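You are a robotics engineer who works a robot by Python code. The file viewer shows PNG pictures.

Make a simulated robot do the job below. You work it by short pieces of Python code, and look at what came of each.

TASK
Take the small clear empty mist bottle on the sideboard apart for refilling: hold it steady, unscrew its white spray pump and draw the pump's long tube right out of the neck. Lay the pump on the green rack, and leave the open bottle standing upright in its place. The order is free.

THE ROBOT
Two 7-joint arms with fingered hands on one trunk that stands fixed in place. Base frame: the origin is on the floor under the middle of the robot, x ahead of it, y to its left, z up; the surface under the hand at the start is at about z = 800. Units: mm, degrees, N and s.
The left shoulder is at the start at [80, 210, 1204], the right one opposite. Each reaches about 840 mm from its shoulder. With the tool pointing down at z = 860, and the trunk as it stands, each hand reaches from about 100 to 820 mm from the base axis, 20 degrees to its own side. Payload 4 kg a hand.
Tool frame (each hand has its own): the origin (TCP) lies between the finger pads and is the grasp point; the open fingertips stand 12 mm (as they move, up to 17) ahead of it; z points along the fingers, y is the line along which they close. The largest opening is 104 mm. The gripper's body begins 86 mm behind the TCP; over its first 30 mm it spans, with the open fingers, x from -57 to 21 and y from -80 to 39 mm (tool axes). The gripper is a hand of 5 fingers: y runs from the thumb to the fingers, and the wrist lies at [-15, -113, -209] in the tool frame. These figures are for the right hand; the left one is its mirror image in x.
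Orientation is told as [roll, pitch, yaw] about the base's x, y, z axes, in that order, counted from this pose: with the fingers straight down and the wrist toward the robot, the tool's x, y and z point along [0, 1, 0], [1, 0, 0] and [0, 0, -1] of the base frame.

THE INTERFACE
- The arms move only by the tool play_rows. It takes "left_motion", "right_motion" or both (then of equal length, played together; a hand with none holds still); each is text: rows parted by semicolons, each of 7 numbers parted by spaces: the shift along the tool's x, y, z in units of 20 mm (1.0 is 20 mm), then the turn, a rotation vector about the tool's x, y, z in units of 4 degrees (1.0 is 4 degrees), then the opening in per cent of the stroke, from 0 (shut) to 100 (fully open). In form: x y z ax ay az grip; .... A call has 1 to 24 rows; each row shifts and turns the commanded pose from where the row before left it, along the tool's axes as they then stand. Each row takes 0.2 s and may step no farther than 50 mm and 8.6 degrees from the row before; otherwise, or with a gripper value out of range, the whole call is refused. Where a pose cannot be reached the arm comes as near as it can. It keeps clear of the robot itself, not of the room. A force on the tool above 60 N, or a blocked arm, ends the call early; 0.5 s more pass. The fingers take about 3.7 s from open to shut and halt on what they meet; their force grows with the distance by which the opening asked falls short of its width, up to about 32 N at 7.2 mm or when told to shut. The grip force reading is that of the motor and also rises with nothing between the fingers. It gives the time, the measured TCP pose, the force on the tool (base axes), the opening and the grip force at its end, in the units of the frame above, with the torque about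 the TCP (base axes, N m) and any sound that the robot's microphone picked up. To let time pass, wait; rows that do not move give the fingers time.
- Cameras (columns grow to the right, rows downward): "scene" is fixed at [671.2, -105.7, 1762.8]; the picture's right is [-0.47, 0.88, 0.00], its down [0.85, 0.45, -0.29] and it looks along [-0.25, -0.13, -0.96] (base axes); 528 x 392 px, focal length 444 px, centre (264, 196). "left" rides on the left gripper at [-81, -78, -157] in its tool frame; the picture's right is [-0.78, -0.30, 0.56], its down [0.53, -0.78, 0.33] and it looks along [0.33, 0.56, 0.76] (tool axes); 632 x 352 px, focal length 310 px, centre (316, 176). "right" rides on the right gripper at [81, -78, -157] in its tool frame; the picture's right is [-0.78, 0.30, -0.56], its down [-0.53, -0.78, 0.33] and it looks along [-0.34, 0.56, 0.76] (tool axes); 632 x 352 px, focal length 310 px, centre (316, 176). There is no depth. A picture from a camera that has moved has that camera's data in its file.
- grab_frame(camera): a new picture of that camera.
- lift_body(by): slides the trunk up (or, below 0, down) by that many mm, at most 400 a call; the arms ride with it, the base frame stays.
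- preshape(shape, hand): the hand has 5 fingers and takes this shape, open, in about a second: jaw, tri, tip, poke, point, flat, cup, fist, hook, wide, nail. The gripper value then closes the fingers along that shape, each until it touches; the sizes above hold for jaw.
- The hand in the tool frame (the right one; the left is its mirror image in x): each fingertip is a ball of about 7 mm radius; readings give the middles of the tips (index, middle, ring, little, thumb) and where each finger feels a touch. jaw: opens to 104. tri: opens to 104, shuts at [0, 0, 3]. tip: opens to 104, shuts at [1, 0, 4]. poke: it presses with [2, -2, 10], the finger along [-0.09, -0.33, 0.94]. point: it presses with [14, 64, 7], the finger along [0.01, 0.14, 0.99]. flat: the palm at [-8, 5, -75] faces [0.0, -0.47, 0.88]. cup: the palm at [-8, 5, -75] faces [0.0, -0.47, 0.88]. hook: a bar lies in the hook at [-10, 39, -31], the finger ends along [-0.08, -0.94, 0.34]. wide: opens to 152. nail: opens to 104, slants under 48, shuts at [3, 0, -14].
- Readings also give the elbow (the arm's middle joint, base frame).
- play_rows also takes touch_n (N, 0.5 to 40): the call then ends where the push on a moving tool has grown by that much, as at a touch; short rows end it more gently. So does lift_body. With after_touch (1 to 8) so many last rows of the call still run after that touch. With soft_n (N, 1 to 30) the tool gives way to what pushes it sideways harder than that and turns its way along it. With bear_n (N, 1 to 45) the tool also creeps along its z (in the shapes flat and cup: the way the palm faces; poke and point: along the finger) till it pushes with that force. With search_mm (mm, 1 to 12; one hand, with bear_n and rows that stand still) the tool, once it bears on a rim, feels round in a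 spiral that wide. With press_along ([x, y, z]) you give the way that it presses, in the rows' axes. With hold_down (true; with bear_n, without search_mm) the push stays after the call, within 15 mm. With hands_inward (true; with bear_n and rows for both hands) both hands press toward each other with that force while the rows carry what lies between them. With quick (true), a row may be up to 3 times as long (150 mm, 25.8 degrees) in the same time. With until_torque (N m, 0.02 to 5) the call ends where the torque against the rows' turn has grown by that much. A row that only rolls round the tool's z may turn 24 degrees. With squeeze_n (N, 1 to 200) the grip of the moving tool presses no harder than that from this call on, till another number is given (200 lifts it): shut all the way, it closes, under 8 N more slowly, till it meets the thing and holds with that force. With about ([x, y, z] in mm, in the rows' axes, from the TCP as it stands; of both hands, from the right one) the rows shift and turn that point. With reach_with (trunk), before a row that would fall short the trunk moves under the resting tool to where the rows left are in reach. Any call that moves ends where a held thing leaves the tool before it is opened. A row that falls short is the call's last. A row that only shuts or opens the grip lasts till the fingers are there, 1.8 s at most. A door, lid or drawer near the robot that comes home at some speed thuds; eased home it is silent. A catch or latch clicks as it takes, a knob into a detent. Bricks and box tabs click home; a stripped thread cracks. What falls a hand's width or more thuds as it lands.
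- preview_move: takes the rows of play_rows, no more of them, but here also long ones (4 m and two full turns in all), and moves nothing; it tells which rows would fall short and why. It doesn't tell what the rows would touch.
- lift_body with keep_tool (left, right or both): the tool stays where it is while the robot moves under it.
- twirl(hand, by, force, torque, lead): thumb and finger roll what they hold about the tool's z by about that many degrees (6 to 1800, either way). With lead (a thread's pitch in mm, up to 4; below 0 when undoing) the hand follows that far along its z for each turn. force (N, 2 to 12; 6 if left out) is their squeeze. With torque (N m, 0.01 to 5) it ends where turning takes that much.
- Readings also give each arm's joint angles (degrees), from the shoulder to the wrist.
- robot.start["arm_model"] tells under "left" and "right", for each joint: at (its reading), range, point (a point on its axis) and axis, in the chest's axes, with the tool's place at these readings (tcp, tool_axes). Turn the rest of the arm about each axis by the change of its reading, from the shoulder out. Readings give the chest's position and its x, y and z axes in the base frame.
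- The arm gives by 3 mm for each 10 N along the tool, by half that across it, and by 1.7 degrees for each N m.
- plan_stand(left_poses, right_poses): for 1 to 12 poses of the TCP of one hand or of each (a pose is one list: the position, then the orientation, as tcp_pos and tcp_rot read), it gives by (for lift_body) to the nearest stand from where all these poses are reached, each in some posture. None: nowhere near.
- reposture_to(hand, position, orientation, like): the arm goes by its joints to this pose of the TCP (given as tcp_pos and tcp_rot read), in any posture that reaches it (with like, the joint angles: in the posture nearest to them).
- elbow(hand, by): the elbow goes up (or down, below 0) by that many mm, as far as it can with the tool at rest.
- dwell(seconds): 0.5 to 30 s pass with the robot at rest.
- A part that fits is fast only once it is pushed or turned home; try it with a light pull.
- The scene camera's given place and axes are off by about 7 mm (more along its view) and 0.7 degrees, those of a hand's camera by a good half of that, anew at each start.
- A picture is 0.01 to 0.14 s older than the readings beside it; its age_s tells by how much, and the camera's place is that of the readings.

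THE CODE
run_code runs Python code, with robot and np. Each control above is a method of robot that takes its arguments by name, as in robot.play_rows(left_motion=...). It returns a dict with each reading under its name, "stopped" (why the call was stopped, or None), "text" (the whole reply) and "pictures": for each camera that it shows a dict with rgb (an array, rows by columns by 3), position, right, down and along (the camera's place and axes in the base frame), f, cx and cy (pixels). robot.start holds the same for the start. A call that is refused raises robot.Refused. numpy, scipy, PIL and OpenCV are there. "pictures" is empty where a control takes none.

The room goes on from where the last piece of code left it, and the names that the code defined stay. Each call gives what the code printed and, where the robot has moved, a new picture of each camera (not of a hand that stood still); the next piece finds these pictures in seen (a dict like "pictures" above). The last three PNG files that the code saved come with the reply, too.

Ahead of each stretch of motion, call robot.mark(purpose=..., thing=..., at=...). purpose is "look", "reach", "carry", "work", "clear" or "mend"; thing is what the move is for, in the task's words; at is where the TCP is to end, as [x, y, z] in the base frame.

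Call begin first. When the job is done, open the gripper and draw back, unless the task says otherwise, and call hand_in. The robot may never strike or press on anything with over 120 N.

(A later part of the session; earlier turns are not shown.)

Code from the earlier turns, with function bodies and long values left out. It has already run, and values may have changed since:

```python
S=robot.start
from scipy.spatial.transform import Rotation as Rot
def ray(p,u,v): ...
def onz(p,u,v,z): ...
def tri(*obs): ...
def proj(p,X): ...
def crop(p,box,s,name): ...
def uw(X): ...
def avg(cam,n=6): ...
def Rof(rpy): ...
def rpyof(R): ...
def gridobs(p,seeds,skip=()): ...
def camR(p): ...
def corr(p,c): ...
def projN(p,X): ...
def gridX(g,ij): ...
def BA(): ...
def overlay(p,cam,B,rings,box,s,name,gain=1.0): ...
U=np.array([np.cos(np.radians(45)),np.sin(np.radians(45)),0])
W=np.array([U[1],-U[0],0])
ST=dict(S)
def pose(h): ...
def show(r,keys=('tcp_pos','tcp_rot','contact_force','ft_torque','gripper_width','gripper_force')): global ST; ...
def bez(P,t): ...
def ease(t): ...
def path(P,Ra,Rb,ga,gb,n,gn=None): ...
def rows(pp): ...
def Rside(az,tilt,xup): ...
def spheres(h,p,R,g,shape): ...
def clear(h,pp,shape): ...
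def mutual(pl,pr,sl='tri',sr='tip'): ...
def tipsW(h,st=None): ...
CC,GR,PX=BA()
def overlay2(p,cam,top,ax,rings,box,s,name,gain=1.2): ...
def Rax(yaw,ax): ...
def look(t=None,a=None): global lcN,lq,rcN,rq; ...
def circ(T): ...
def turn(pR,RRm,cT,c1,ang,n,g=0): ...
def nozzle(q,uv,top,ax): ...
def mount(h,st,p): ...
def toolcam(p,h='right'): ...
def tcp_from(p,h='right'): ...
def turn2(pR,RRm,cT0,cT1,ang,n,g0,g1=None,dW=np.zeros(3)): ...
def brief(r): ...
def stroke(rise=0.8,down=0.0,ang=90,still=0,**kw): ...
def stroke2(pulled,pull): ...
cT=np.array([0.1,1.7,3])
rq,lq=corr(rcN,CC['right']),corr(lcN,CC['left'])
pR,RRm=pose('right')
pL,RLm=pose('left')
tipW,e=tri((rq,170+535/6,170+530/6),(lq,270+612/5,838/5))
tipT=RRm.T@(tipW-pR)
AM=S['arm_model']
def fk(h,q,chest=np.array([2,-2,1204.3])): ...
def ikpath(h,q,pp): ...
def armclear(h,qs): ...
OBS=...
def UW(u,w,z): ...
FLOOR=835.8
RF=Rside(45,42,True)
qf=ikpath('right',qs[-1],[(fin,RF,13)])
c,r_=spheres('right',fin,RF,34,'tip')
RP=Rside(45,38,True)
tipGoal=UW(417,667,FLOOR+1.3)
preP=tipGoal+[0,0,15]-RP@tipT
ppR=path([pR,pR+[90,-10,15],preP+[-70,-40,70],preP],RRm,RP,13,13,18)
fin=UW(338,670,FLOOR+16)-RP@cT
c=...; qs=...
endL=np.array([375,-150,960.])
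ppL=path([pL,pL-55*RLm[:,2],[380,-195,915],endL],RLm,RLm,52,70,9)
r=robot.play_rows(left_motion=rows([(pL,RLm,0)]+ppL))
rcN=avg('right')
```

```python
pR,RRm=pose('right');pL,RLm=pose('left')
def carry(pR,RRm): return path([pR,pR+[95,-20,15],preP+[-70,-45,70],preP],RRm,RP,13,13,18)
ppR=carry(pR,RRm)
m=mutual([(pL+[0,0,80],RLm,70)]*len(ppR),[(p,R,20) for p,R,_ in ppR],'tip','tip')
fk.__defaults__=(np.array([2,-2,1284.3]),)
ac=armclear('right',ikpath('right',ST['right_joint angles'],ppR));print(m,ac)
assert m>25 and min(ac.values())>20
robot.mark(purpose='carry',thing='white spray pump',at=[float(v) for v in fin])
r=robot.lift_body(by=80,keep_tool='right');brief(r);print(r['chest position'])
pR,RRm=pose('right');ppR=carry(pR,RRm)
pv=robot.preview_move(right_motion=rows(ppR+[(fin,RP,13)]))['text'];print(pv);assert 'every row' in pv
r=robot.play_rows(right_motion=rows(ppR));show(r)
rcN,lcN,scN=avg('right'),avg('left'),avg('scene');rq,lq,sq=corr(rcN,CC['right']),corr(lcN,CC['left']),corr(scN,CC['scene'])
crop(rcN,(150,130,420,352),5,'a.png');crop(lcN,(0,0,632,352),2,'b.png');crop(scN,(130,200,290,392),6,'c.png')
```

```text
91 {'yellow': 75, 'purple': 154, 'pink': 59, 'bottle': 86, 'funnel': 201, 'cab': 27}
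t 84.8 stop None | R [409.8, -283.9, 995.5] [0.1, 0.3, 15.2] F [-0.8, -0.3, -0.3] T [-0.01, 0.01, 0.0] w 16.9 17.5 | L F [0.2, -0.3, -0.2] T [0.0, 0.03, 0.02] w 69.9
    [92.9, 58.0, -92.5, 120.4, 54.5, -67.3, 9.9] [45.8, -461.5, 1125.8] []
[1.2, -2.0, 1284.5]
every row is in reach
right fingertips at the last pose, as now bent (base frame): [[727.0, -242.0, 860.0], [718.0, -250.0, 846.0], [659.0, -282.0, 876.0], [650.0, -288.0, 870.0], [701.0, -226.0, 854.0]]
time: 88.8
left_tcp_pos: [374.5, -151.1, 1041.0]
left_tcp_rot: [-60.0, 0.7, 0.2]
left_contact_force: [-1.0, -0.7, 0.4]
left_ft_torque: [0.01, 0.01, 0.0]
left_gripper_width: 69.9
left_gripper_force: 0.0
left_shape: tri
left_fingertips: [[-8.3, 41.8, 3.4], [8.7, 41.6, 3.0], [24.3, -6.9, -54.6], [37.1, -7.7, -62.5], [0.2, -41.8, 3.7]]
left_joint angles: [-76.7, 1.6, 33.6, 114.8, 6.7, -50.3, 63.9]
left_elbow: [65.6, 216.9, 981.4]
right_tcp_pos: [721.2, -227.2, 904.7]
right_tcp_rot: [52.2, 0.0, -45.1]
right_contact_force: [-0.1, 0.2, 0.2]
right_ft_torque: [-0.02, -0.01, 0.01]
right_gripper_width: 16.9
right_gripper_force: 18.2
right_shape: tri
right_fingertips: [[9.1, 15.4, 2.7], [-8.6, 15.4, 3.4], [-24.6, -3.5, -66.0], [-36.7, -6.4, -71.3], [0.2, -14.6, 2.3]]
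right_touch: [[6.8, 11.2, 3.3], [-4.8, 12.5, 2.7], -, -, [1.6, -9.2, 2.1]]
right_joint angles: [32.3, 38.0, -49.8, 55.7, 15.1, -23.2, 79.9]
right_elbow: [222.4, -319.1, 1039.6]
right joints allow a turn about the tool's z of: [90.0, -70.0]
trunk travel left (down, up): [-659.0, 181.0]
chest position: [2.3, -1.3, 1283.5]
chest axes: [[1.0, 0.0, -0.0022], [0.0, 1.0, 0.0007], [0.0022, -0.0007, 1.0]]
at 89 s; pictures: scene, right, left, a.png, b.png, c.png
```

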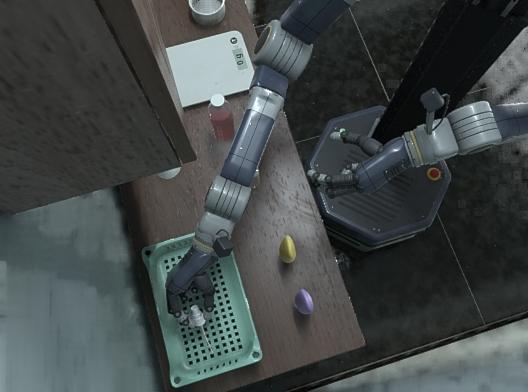

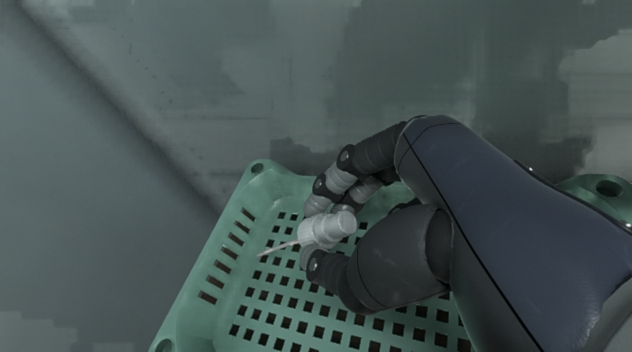

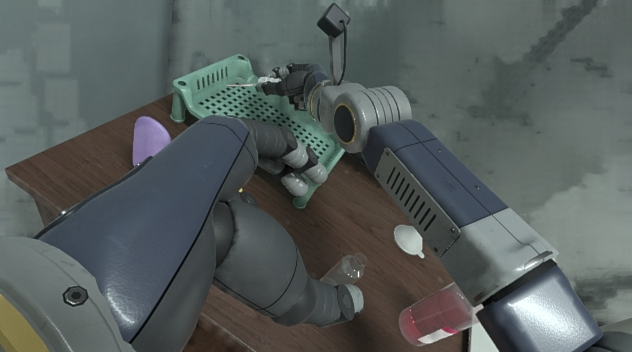

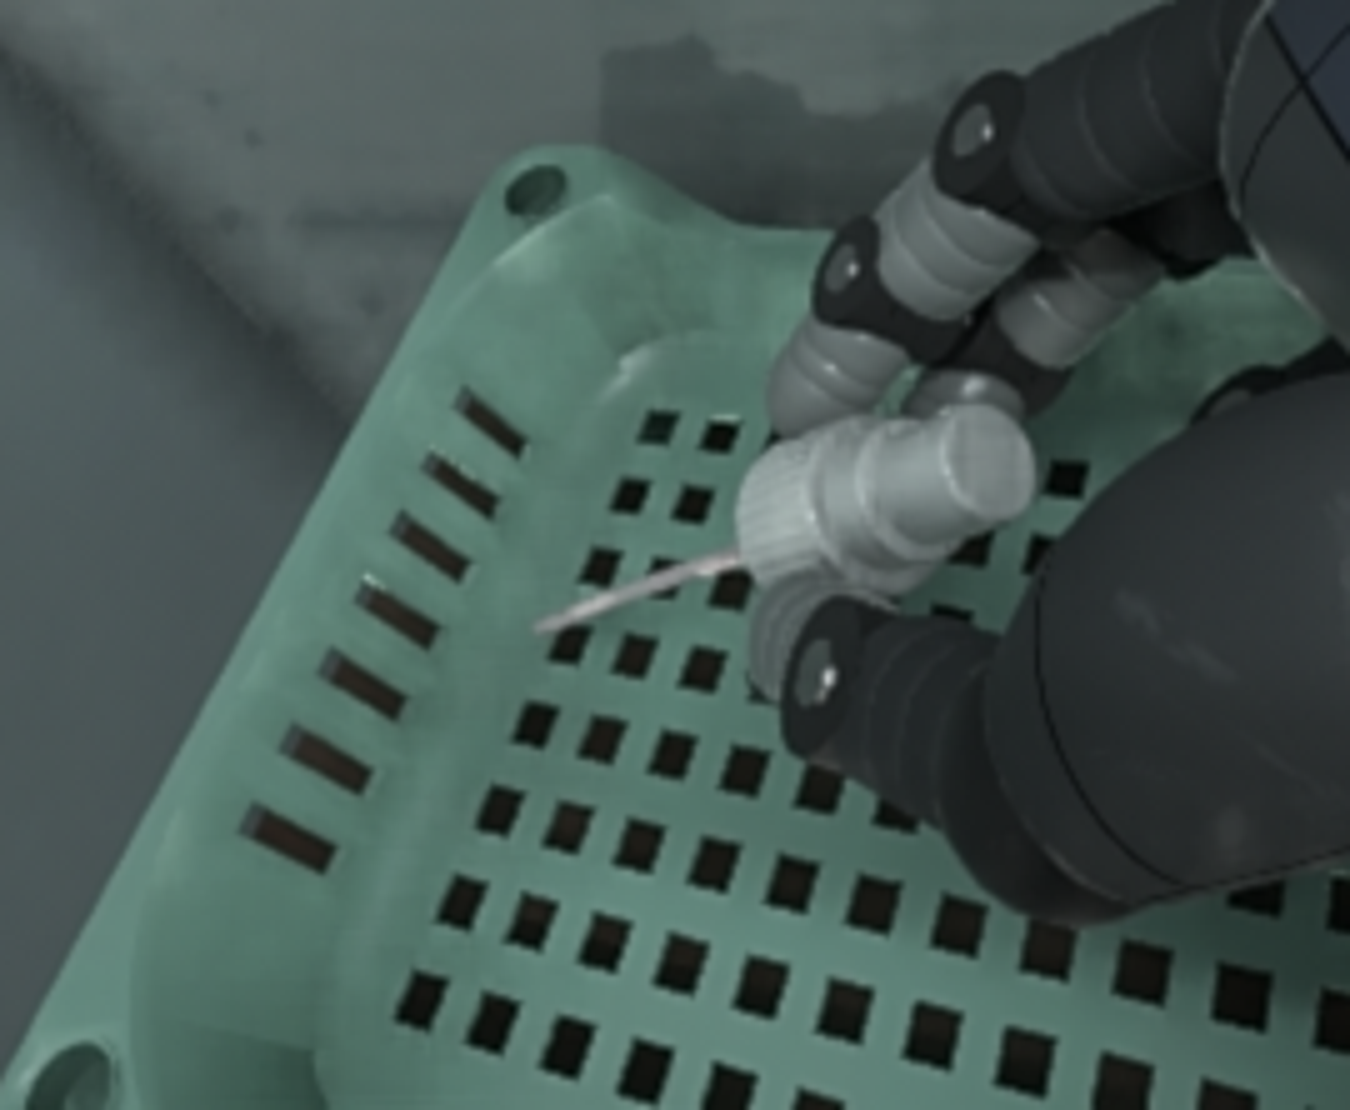

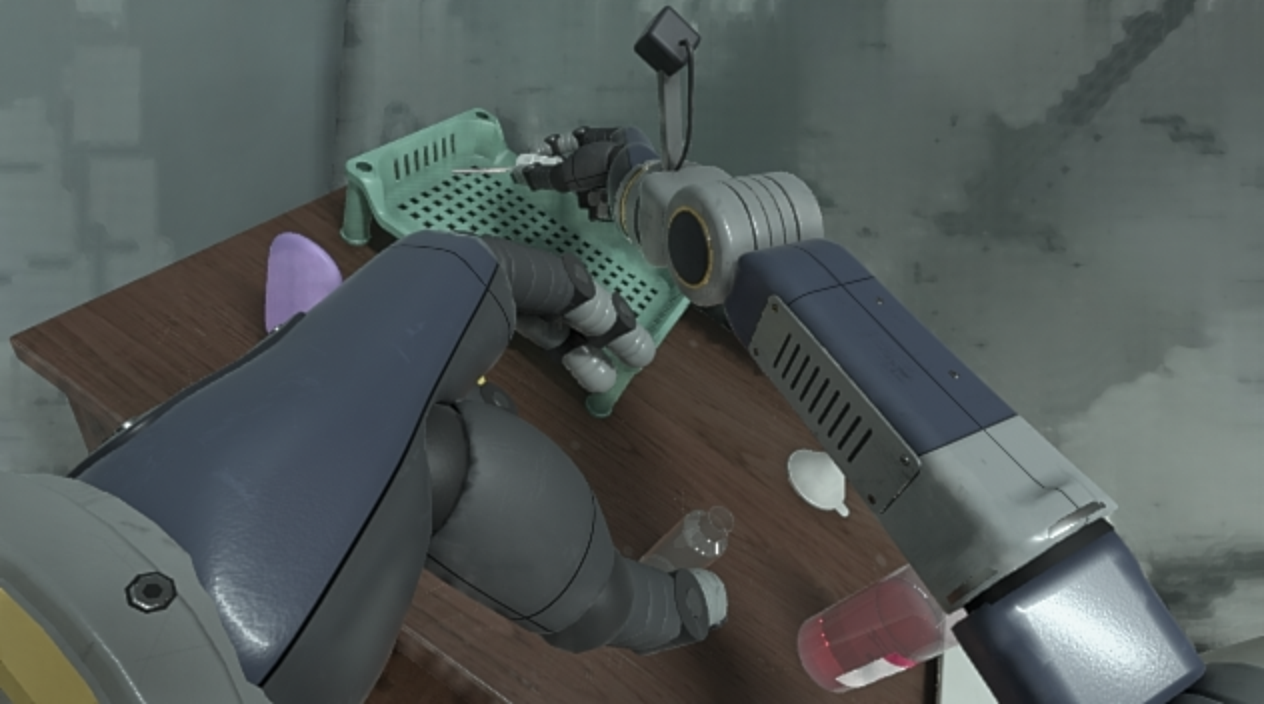

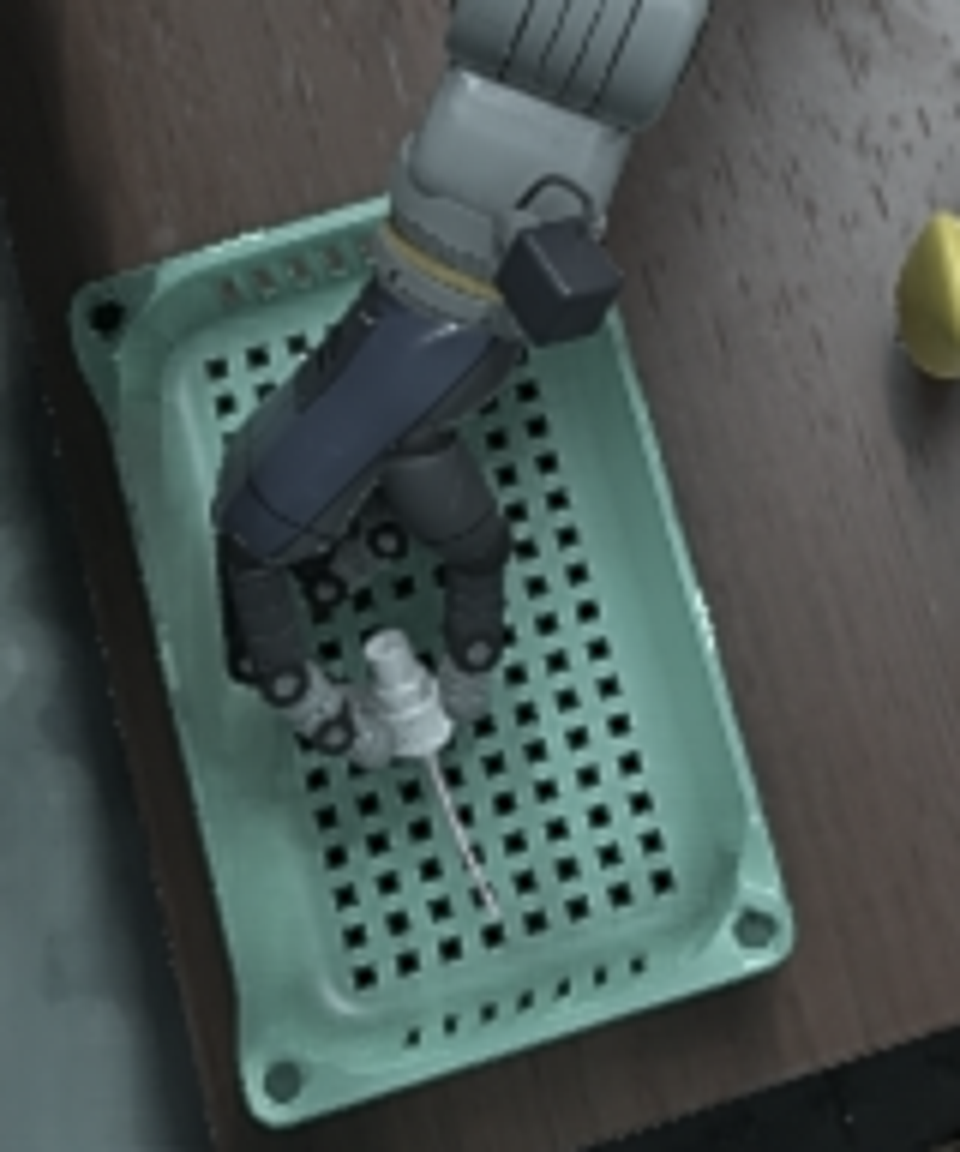

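```python
pR,RRm=pose('right')
tw,e=tri((rq,150+535/5,130+629/5),(lq,454/2,172/2),(sq,130+496/6,200+917/6));print(uw(tw),e,uw(pR+RRm@tipT))
print('hole(16,0)',uw(tri((rq,150+422/5,130+1000/5),(sq,130+662/6,200+881/6))[0]),'hole(16,7)',uw(tri((rq,150+657/5,130+428/5),(sq,130+365/6,200+976/6))[0]))
c0=pR+RRm@cT;u0,w0,z0=uw(c0);L=80.6
tipu=uw(pR+RRm@tipT)[0];h0=z0-(pR+RRm@tipT)[2]
pp=[(pR,RRm,13)]
for z in np.linspace(z0,FLOOR+20,11)[1:]:
    h=min(h0,z-FLOOR-1.3);u=u0-(np.sqrt(L*L-h*h)-np.sqrt(L*L-h0*h0))
    pp.append((UW(u,w0,z)-RRm@cT,RRm,13))
r=robot.play_rows(right_motion=rows(pp),squeeze_n=4,touch_n=3);show(r)
def look2():
    global rcN,lcN,scN,rq,lq,sq
    rcN,lcN,scN=avg('right'),avg('left'),avg('scene');rq,lq,sq=corr(rcN,CC['right']),corr(lcN,CC['left']),corr(scN,CC['scene'])
    crop(rcN,(150,110,420,332),5,'a.png');crop(lcN,(160,30,420,210),5,'b.png');crop(scN,(130,200,290,392),6,'c.png')
look2()
```

```text
[418.3 670.1 853.9] [1.6, 0.8, 1.0] [416.  668.  854.4]
hole(16,0) [423.2 617.2 835.8] hole(16,7) [422.8 717.8 838.6]
time: 91.3
left_tcp_pos: [374.6, -151.2, 1040.9]
left_tcp_rot: [-60.0, 0.7, 0.2]
left_contact_force: [0.2, -0.8, 0.5]
left_ft_torque: [-0.01, 0.0, 0.0]
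left_gripper_width: 69.9
left_gripper_force: 0.1
left_shape: tri
left_fingertips: [[-8.3, 41.8, 3.4], [8.7, 41.6, 3.0], [24.3, -6.9, -54.6], [37.1, -7.7, -62.5], [0.2, -41.8, 3.7]]
left_joint angles: [-76.6, 1.7, 33.6, 114.8, 6.7, -50.3, 63.8]
left_elbow: [65.6, 216.9, 981.4]
right_tcp_pos: [711.5, -237.6, 857.6]
right_tcp_rot: [52.2, 0.0, -45.1]
right_contact_force: [0.5, -0.1, 0.2]
right_ft_torque: [-0.02, -0.01, -0.01]
right_gripper_width: 20.2
right_gripper_force: 3.2
right_shape: tri
right_fingertips: [[8.3, 15.4, 3.7], [-9.0, 17.8, 2.6], [-24.9, -6.5, -61.5], [-35.8, -6.8, -66.9], [-0.4, -16.3, 2.7]]
right_touch: [[6.0, 10.8, 3.9], [-6.7, 12.0, 2.9], -, -, [-0.3, -10.4, 2.8]]
right_joint angles: [32.2, 36.1, -50.4, 48.6, 16.6, -14.8, 77.6]
right_elbow: [212.0, -310.0, 1035.2]
right joints allow a turn about the tool's z of: [90.0, -60.0]
trunk travel left (down, up): [-659.0, 181.0]
chest position: [2.3, -1.5, 1283.5]
chest axes: [[1.0, 0.0, -0.0022], [0.0, 1.0, 0.0008], [0.0022, -0.0008, 1.0]]
at 91 s; pictures: scene, right, a.png, b.png, c.png
```

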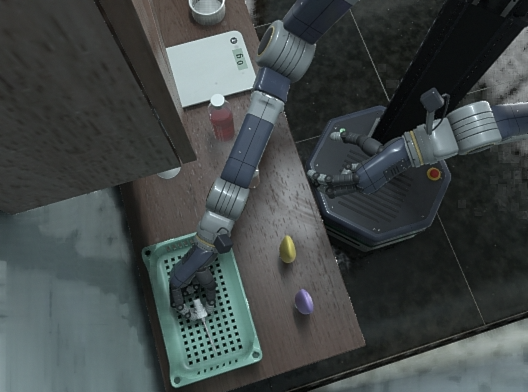

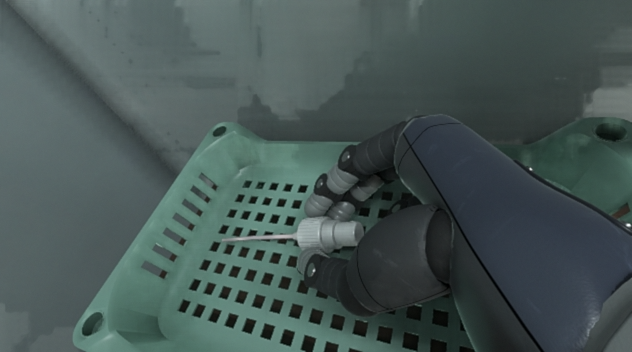

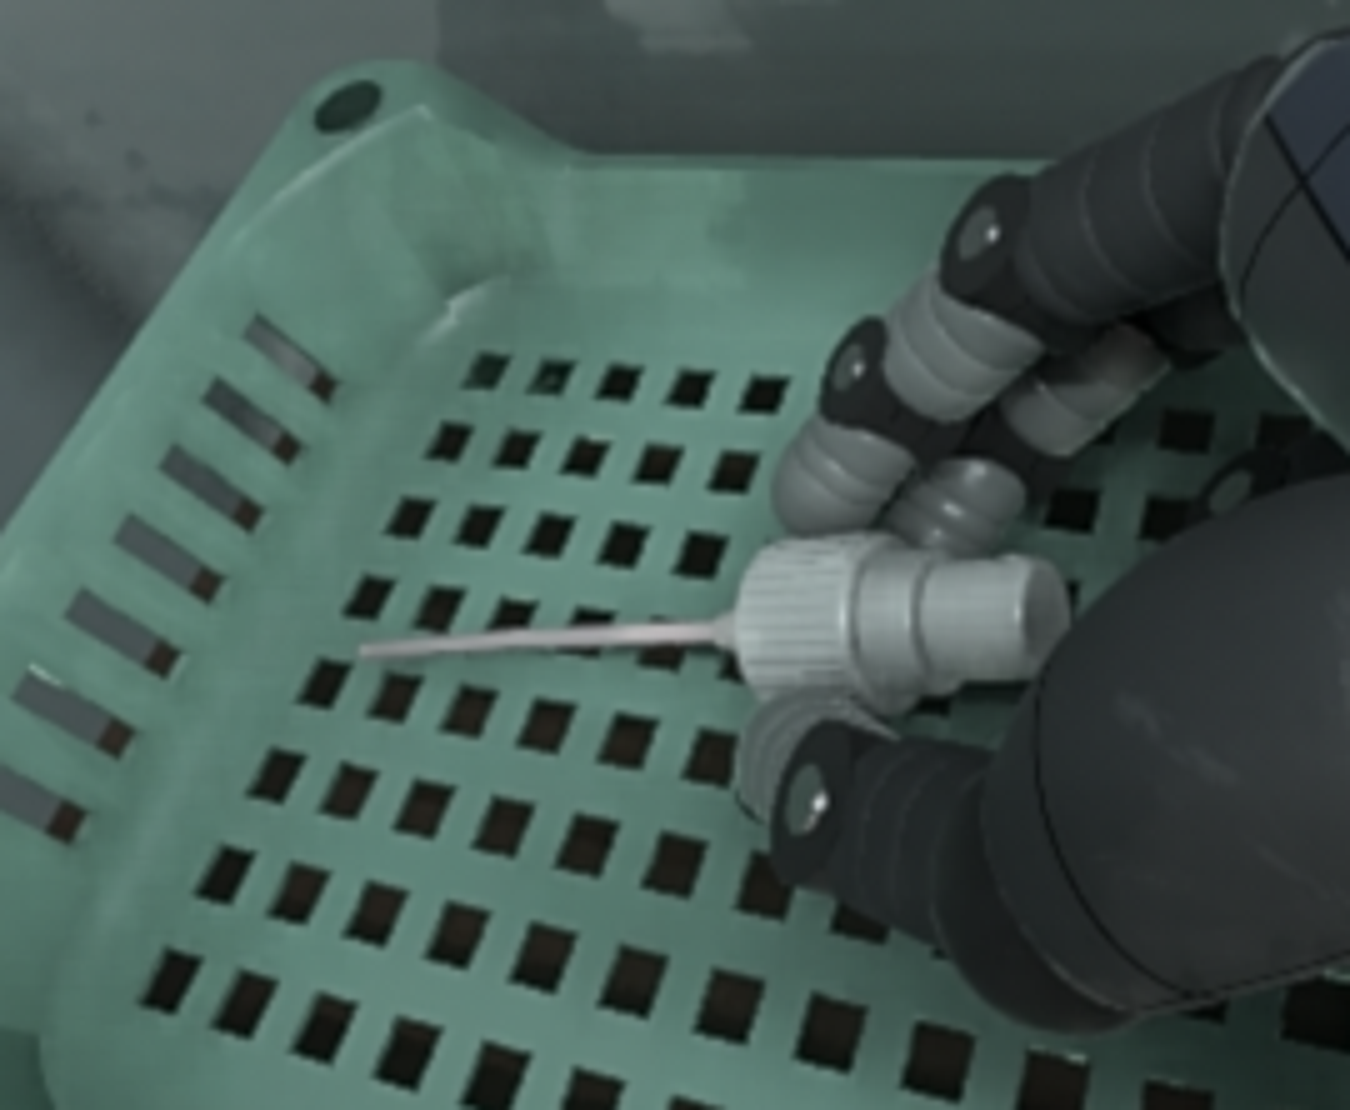

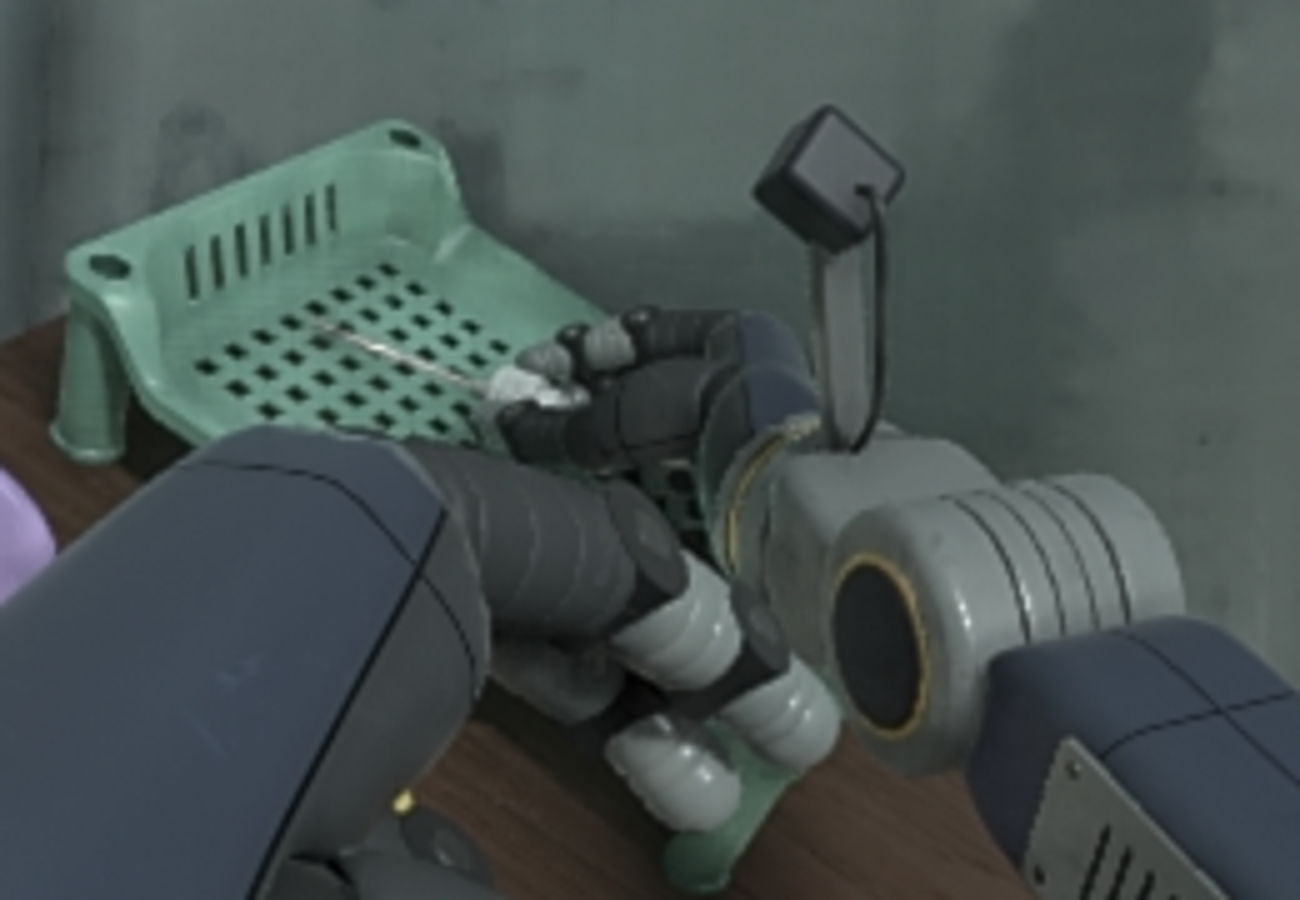

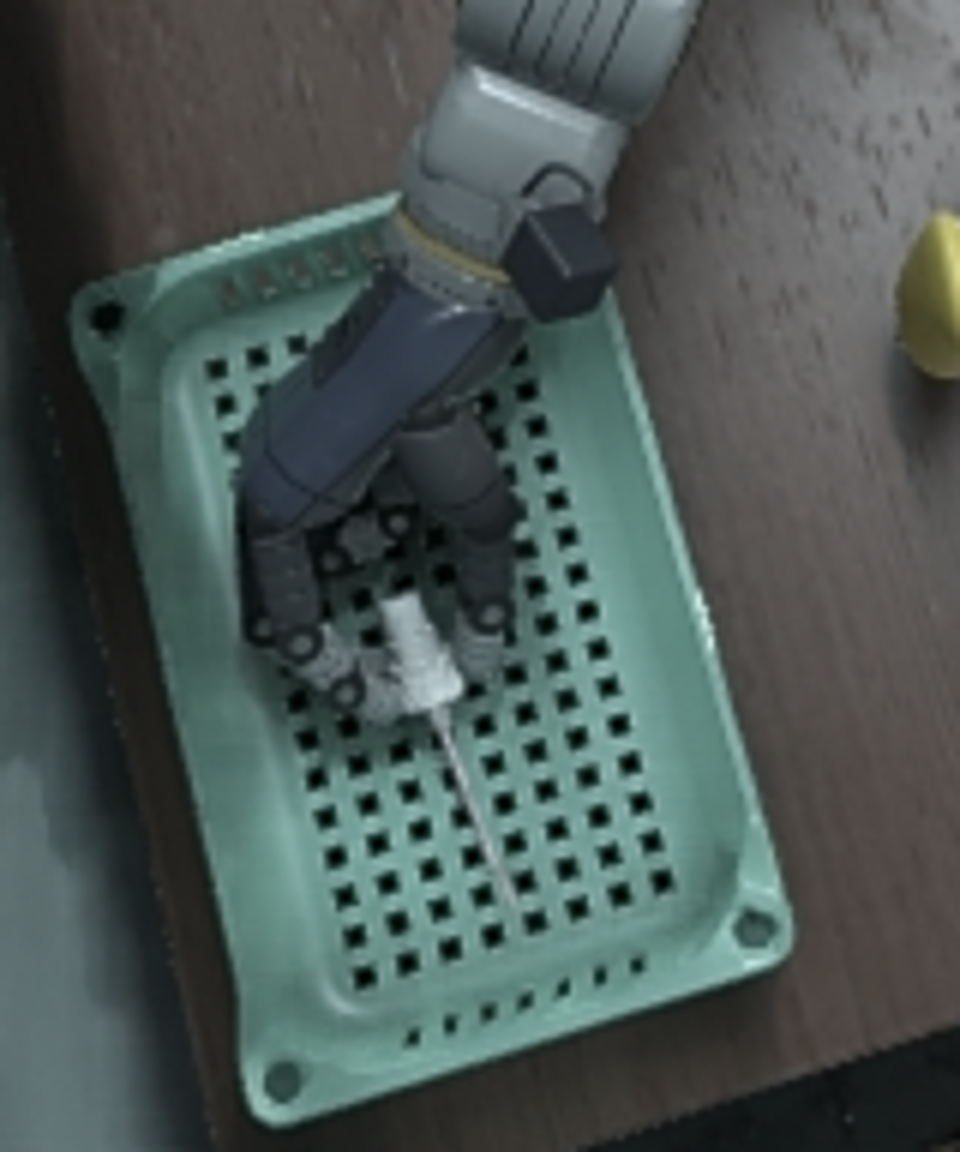

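```python
pR,RRm=pose('right')
p1=pR+[0,0,-4]-0.7*U
pp=[(pR,RRm,13),((pR+p1)/2,RRm,13),(p1,RRm,13),(p1,RRm,22),(p1,RRm,26),(p1,RRm,30),(p1,RRm,40)]
robot.mark(purpose='carry',thing='white spray pump',at=[float(v) for v in p1])
r=robot.play_rows(right_motion=rows(pp));show(r);look2()
```

```text
time: 93.7
left_tcp_pos: [374.5, -151.1, 1040.9]
left_tcp_rot: [-60.0, 0.7, 0.2]
left_contact_force: [0.8, -0.1, 0.4]
left_mean force: [-0.16, 0.12, 0.0]
left_ft_torque: [-0.01, 0.04, 0.0]
left_gripper_width: 69.9
left_gripper_force: 0.1
left_shape: tri
left_fingertips: [[-8.3, 41.8, 3.4], [8.7, 41.6, 3.0], [24.3, -6.9, -54.6], [37.1, -7.7, -62.5], [0.2, -41.8, 3.7]]
left_joint angles: [-76.6, 1.7, 33.6, 114.8, 6.7, -50.3, 63.8]
left_elbow: [65.6, 216.9, 981.4]
right_tcp_pos: [710.2, -236.9, 853.9]
right_tcp_rot: [52.2, 0.0, -45.1]
right_contact_force: [0.2, -0.7, -0.5]
right_mean force: [-0.05, -0.1, -0.05]
right_ft_torque: [0.01, 0.03, 0.01]
right_gripper_width: 39.6
right_gripper_force: 0.1
right_shape: tri
right_fingertips: [[9.1, 26.8, 3.5], [-7.7, 27.0, 5.0], [-24.8, -6.9, -55.6], [-36.6, -7.8, -61.6], [-0.3, -28.0, 2.9]]
right_joint angles: [32.1, 36.0, -50.5, 47.9, 16.7, -14.1, 77.4]
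right_elbow: [213.6, -309.4, 1035.1]
right joints allow a turn about the tool's z of: [90.0, -50.0]
trunk travel left (down, up): [-659.0, 181.0]
chest position: [2.3, -1.4, 1283.5]
chest axes: [[1.0, 0.0, -0.0022], [0.0, 1.0, 0.0008], [0.0022, -0.0008, 1.0]]
at 94 s; pictures: scene, right, a.png, b.png, c.png
```

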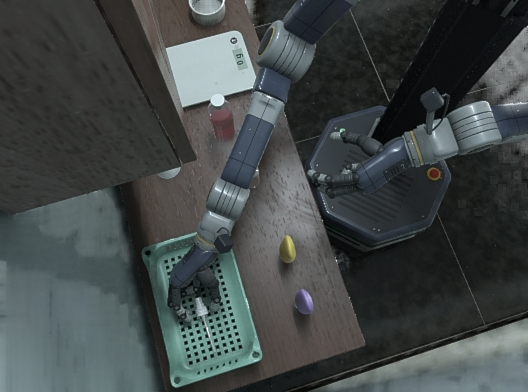

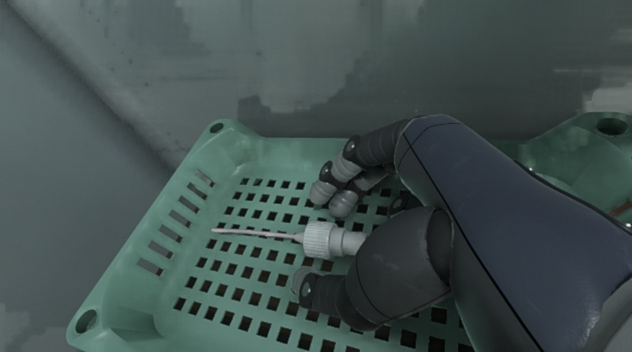

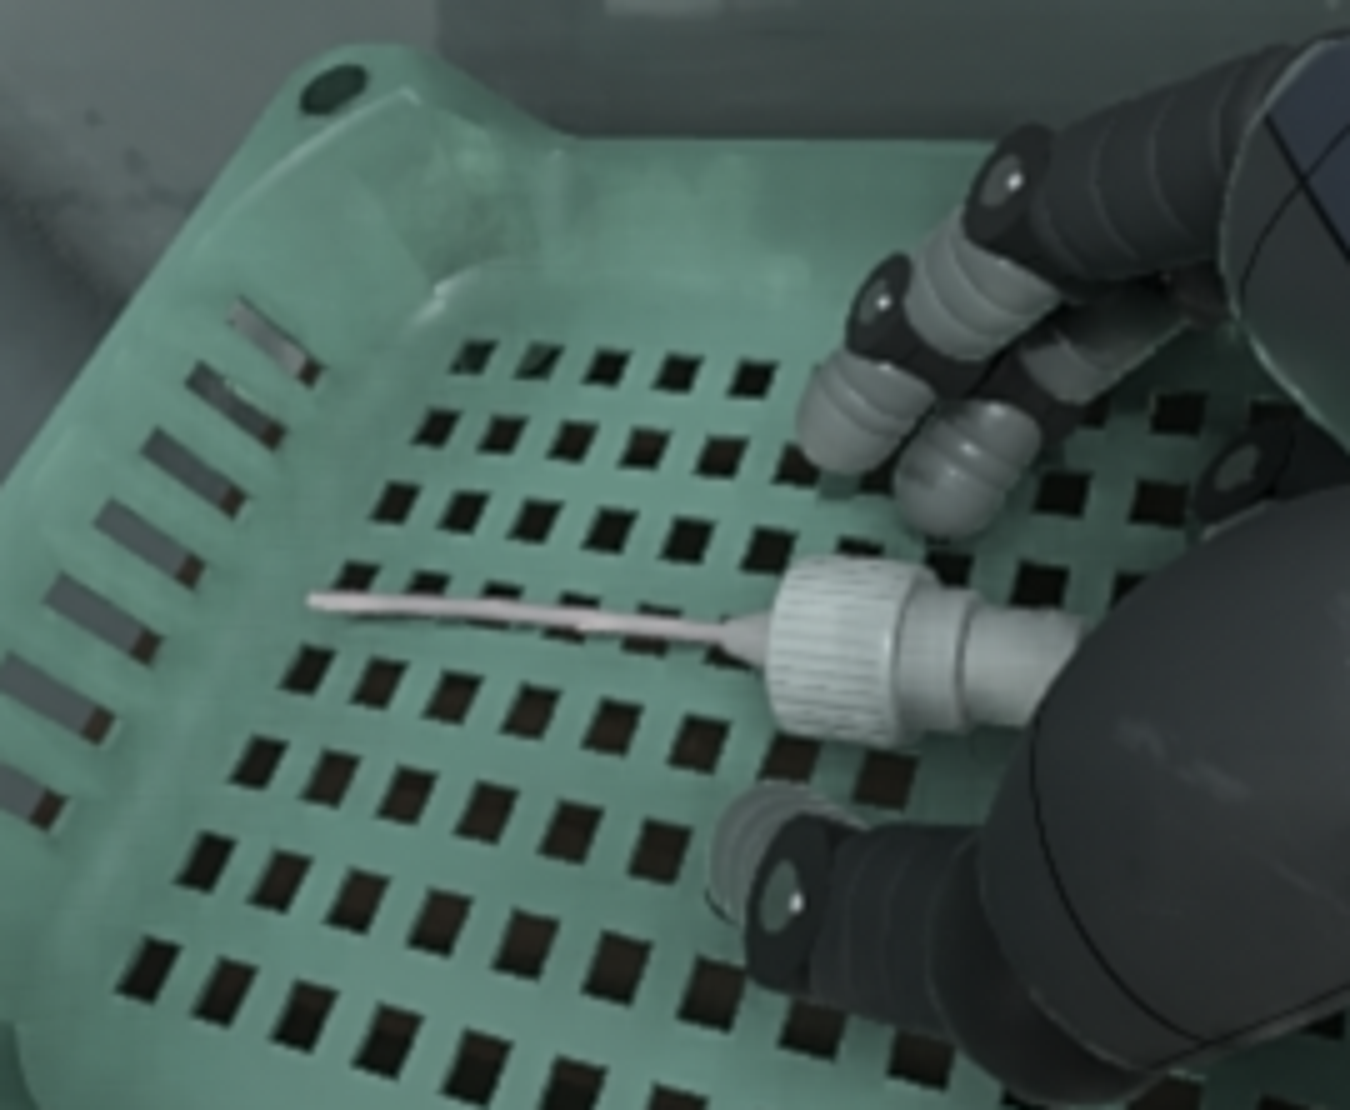

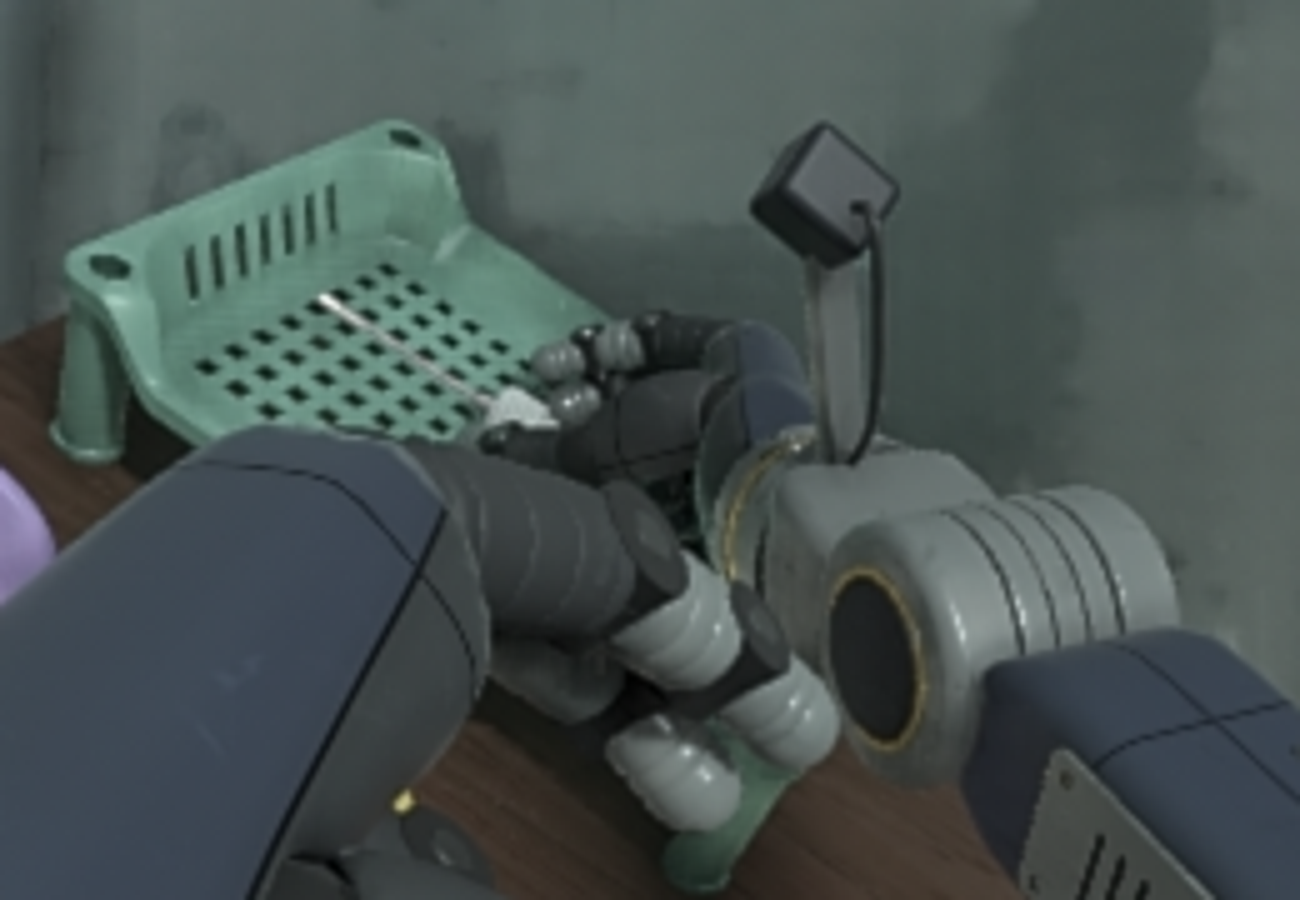

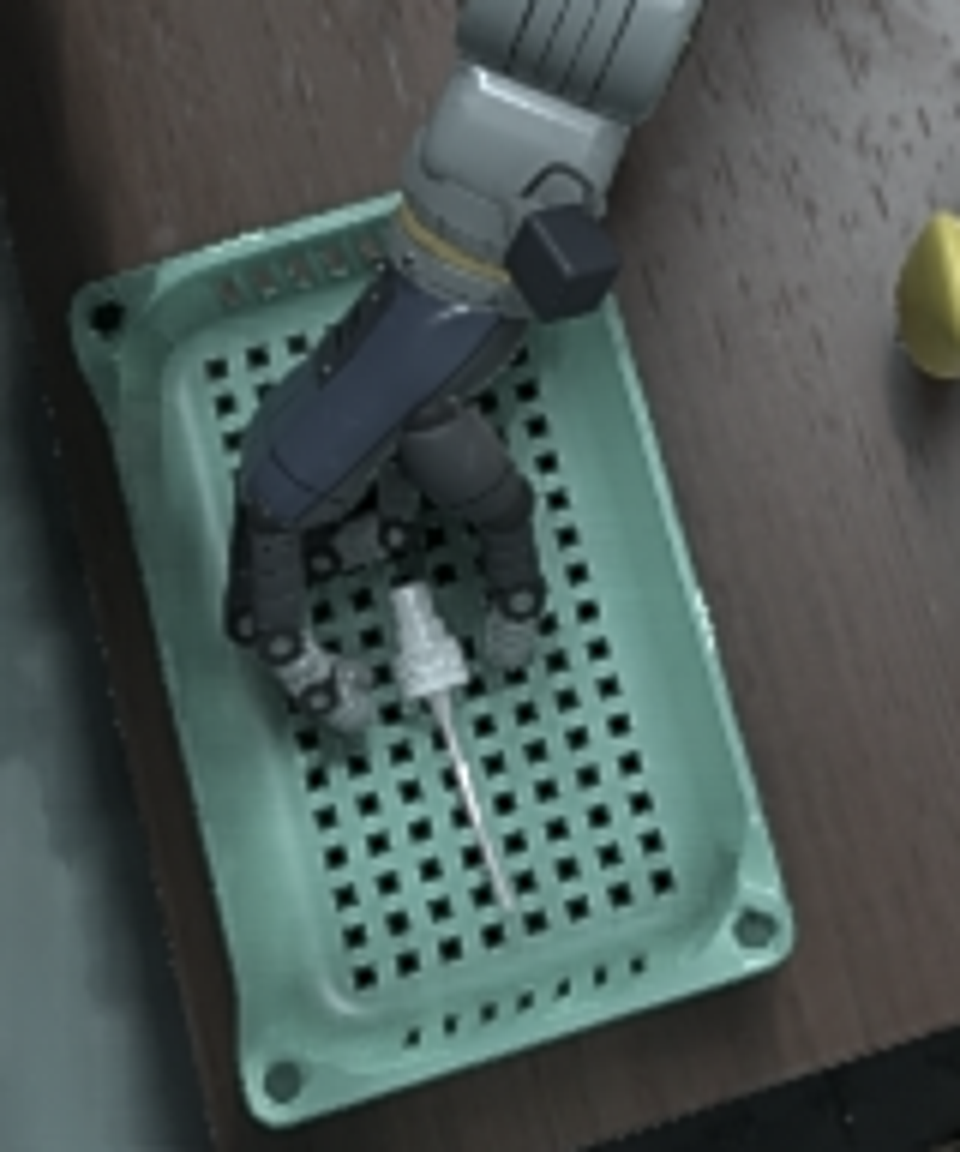

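```python
pR,RRm=pose('right');pL,RLm=pose('left')
endR=UW(260,635,1000)
pp=path([pR,pR+[0,0,80],endR],RRm,RRm,40,85,9)
print(armclear('right',ikpath('right',ST['right_joint angles'],pp)),mutual([(pL,RLm,70)]*len(pp),pp,'tip','tip'),uw(endR+RRm@[81,-78,-157]))
robot.mark(purpose='clear',thing='white spray pump',at=[float(v) for v in endR])
r=robot.play_rows(right_motion=rows(pp));show(r)
rcN,lcN,scN=avg('right'),avg('left'),avg('scene')
crop(scN,(120,0,380,392),4,'c.png')
overlay2(lcN,'left',np.array([409.4,-281.4,894]),np.array([0,0,1.]),[(0,8,'red'),(23,16,'yellow'),(94,16,'lime')],(290,220,420,330),8,'b.png',1.4)
crop(rcN,(0,100,420,352),3,'a.png')
```

```text
{'yellow': 68, 'purple': 155, 'pink': 49, 'bottle': 46, 'funnel': 167, 'cab': 77} 85 [ 185.7  556.9 1160.2]
time: 95.9
left_tcp_pos: [374.4, -151.2, 1041.0]
left_tcp_rot: [-60.0, 0.7, 0.2]
left_contact_force: [0.5, 0.4, 0.4]
left_ft_torque: [0.02, 0.01, 0.0]
left_gripper_width: 69.9
left_gripper_force: 0.1
left_shape: tri
left_fingertips: [[-8.3, 41.8, 3.4], [8.7, 41.6, 3.0], [24.3, -6.9, -54.6], [37.1, -7.7, -62.5], [0.2, -41.8, 3.7]]
left_joint angles: [-76.6, 1.7, 33.6, 114.7, 6.8, -50.4, 63.7]
left_elbow: [65.6, 216.9, 981.4]
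right_tcp_pos: [632.4, -264.8, 998.4]
right_tcp_rot: [52.2, -0.1, -45.3]
right_contact_force: [-0.8, -0.1, -0.4]
right_ft_torque: [-0.01, -0.02, 0.01]
right_gripper_width: 84.9
right_gripper_force: 0.1
right_shape: tri
right_fingertips: [[8.6, 49.6, 4.4], [-8.8, 49.9, 4.0], [-24.8, -6.9, -55.6], [-35.8, -8.2, -61.8], [-0.2, -51.3, 2.8]]
right_joint angles: [55.9, 29.7, -56.3, 89.8, 22.0, -45.0, 68.7]
right_elbow: [145.6, -335.4, 1017.9]
right joints allow a turn about the tool's z of: [160.0, -30.0]
trunk travel left (down, up): [-659.0, 181.0]
chest position: [2.4, -1.5, 1283.2]
chest axes: [[1.0, 0.0, -0.0017], [0.0, 1.0, 0.0008], [0.0017, -0.0008, 1.0]]
at 96 s; pictures: scene, right, c.png, b.png, a.png
```

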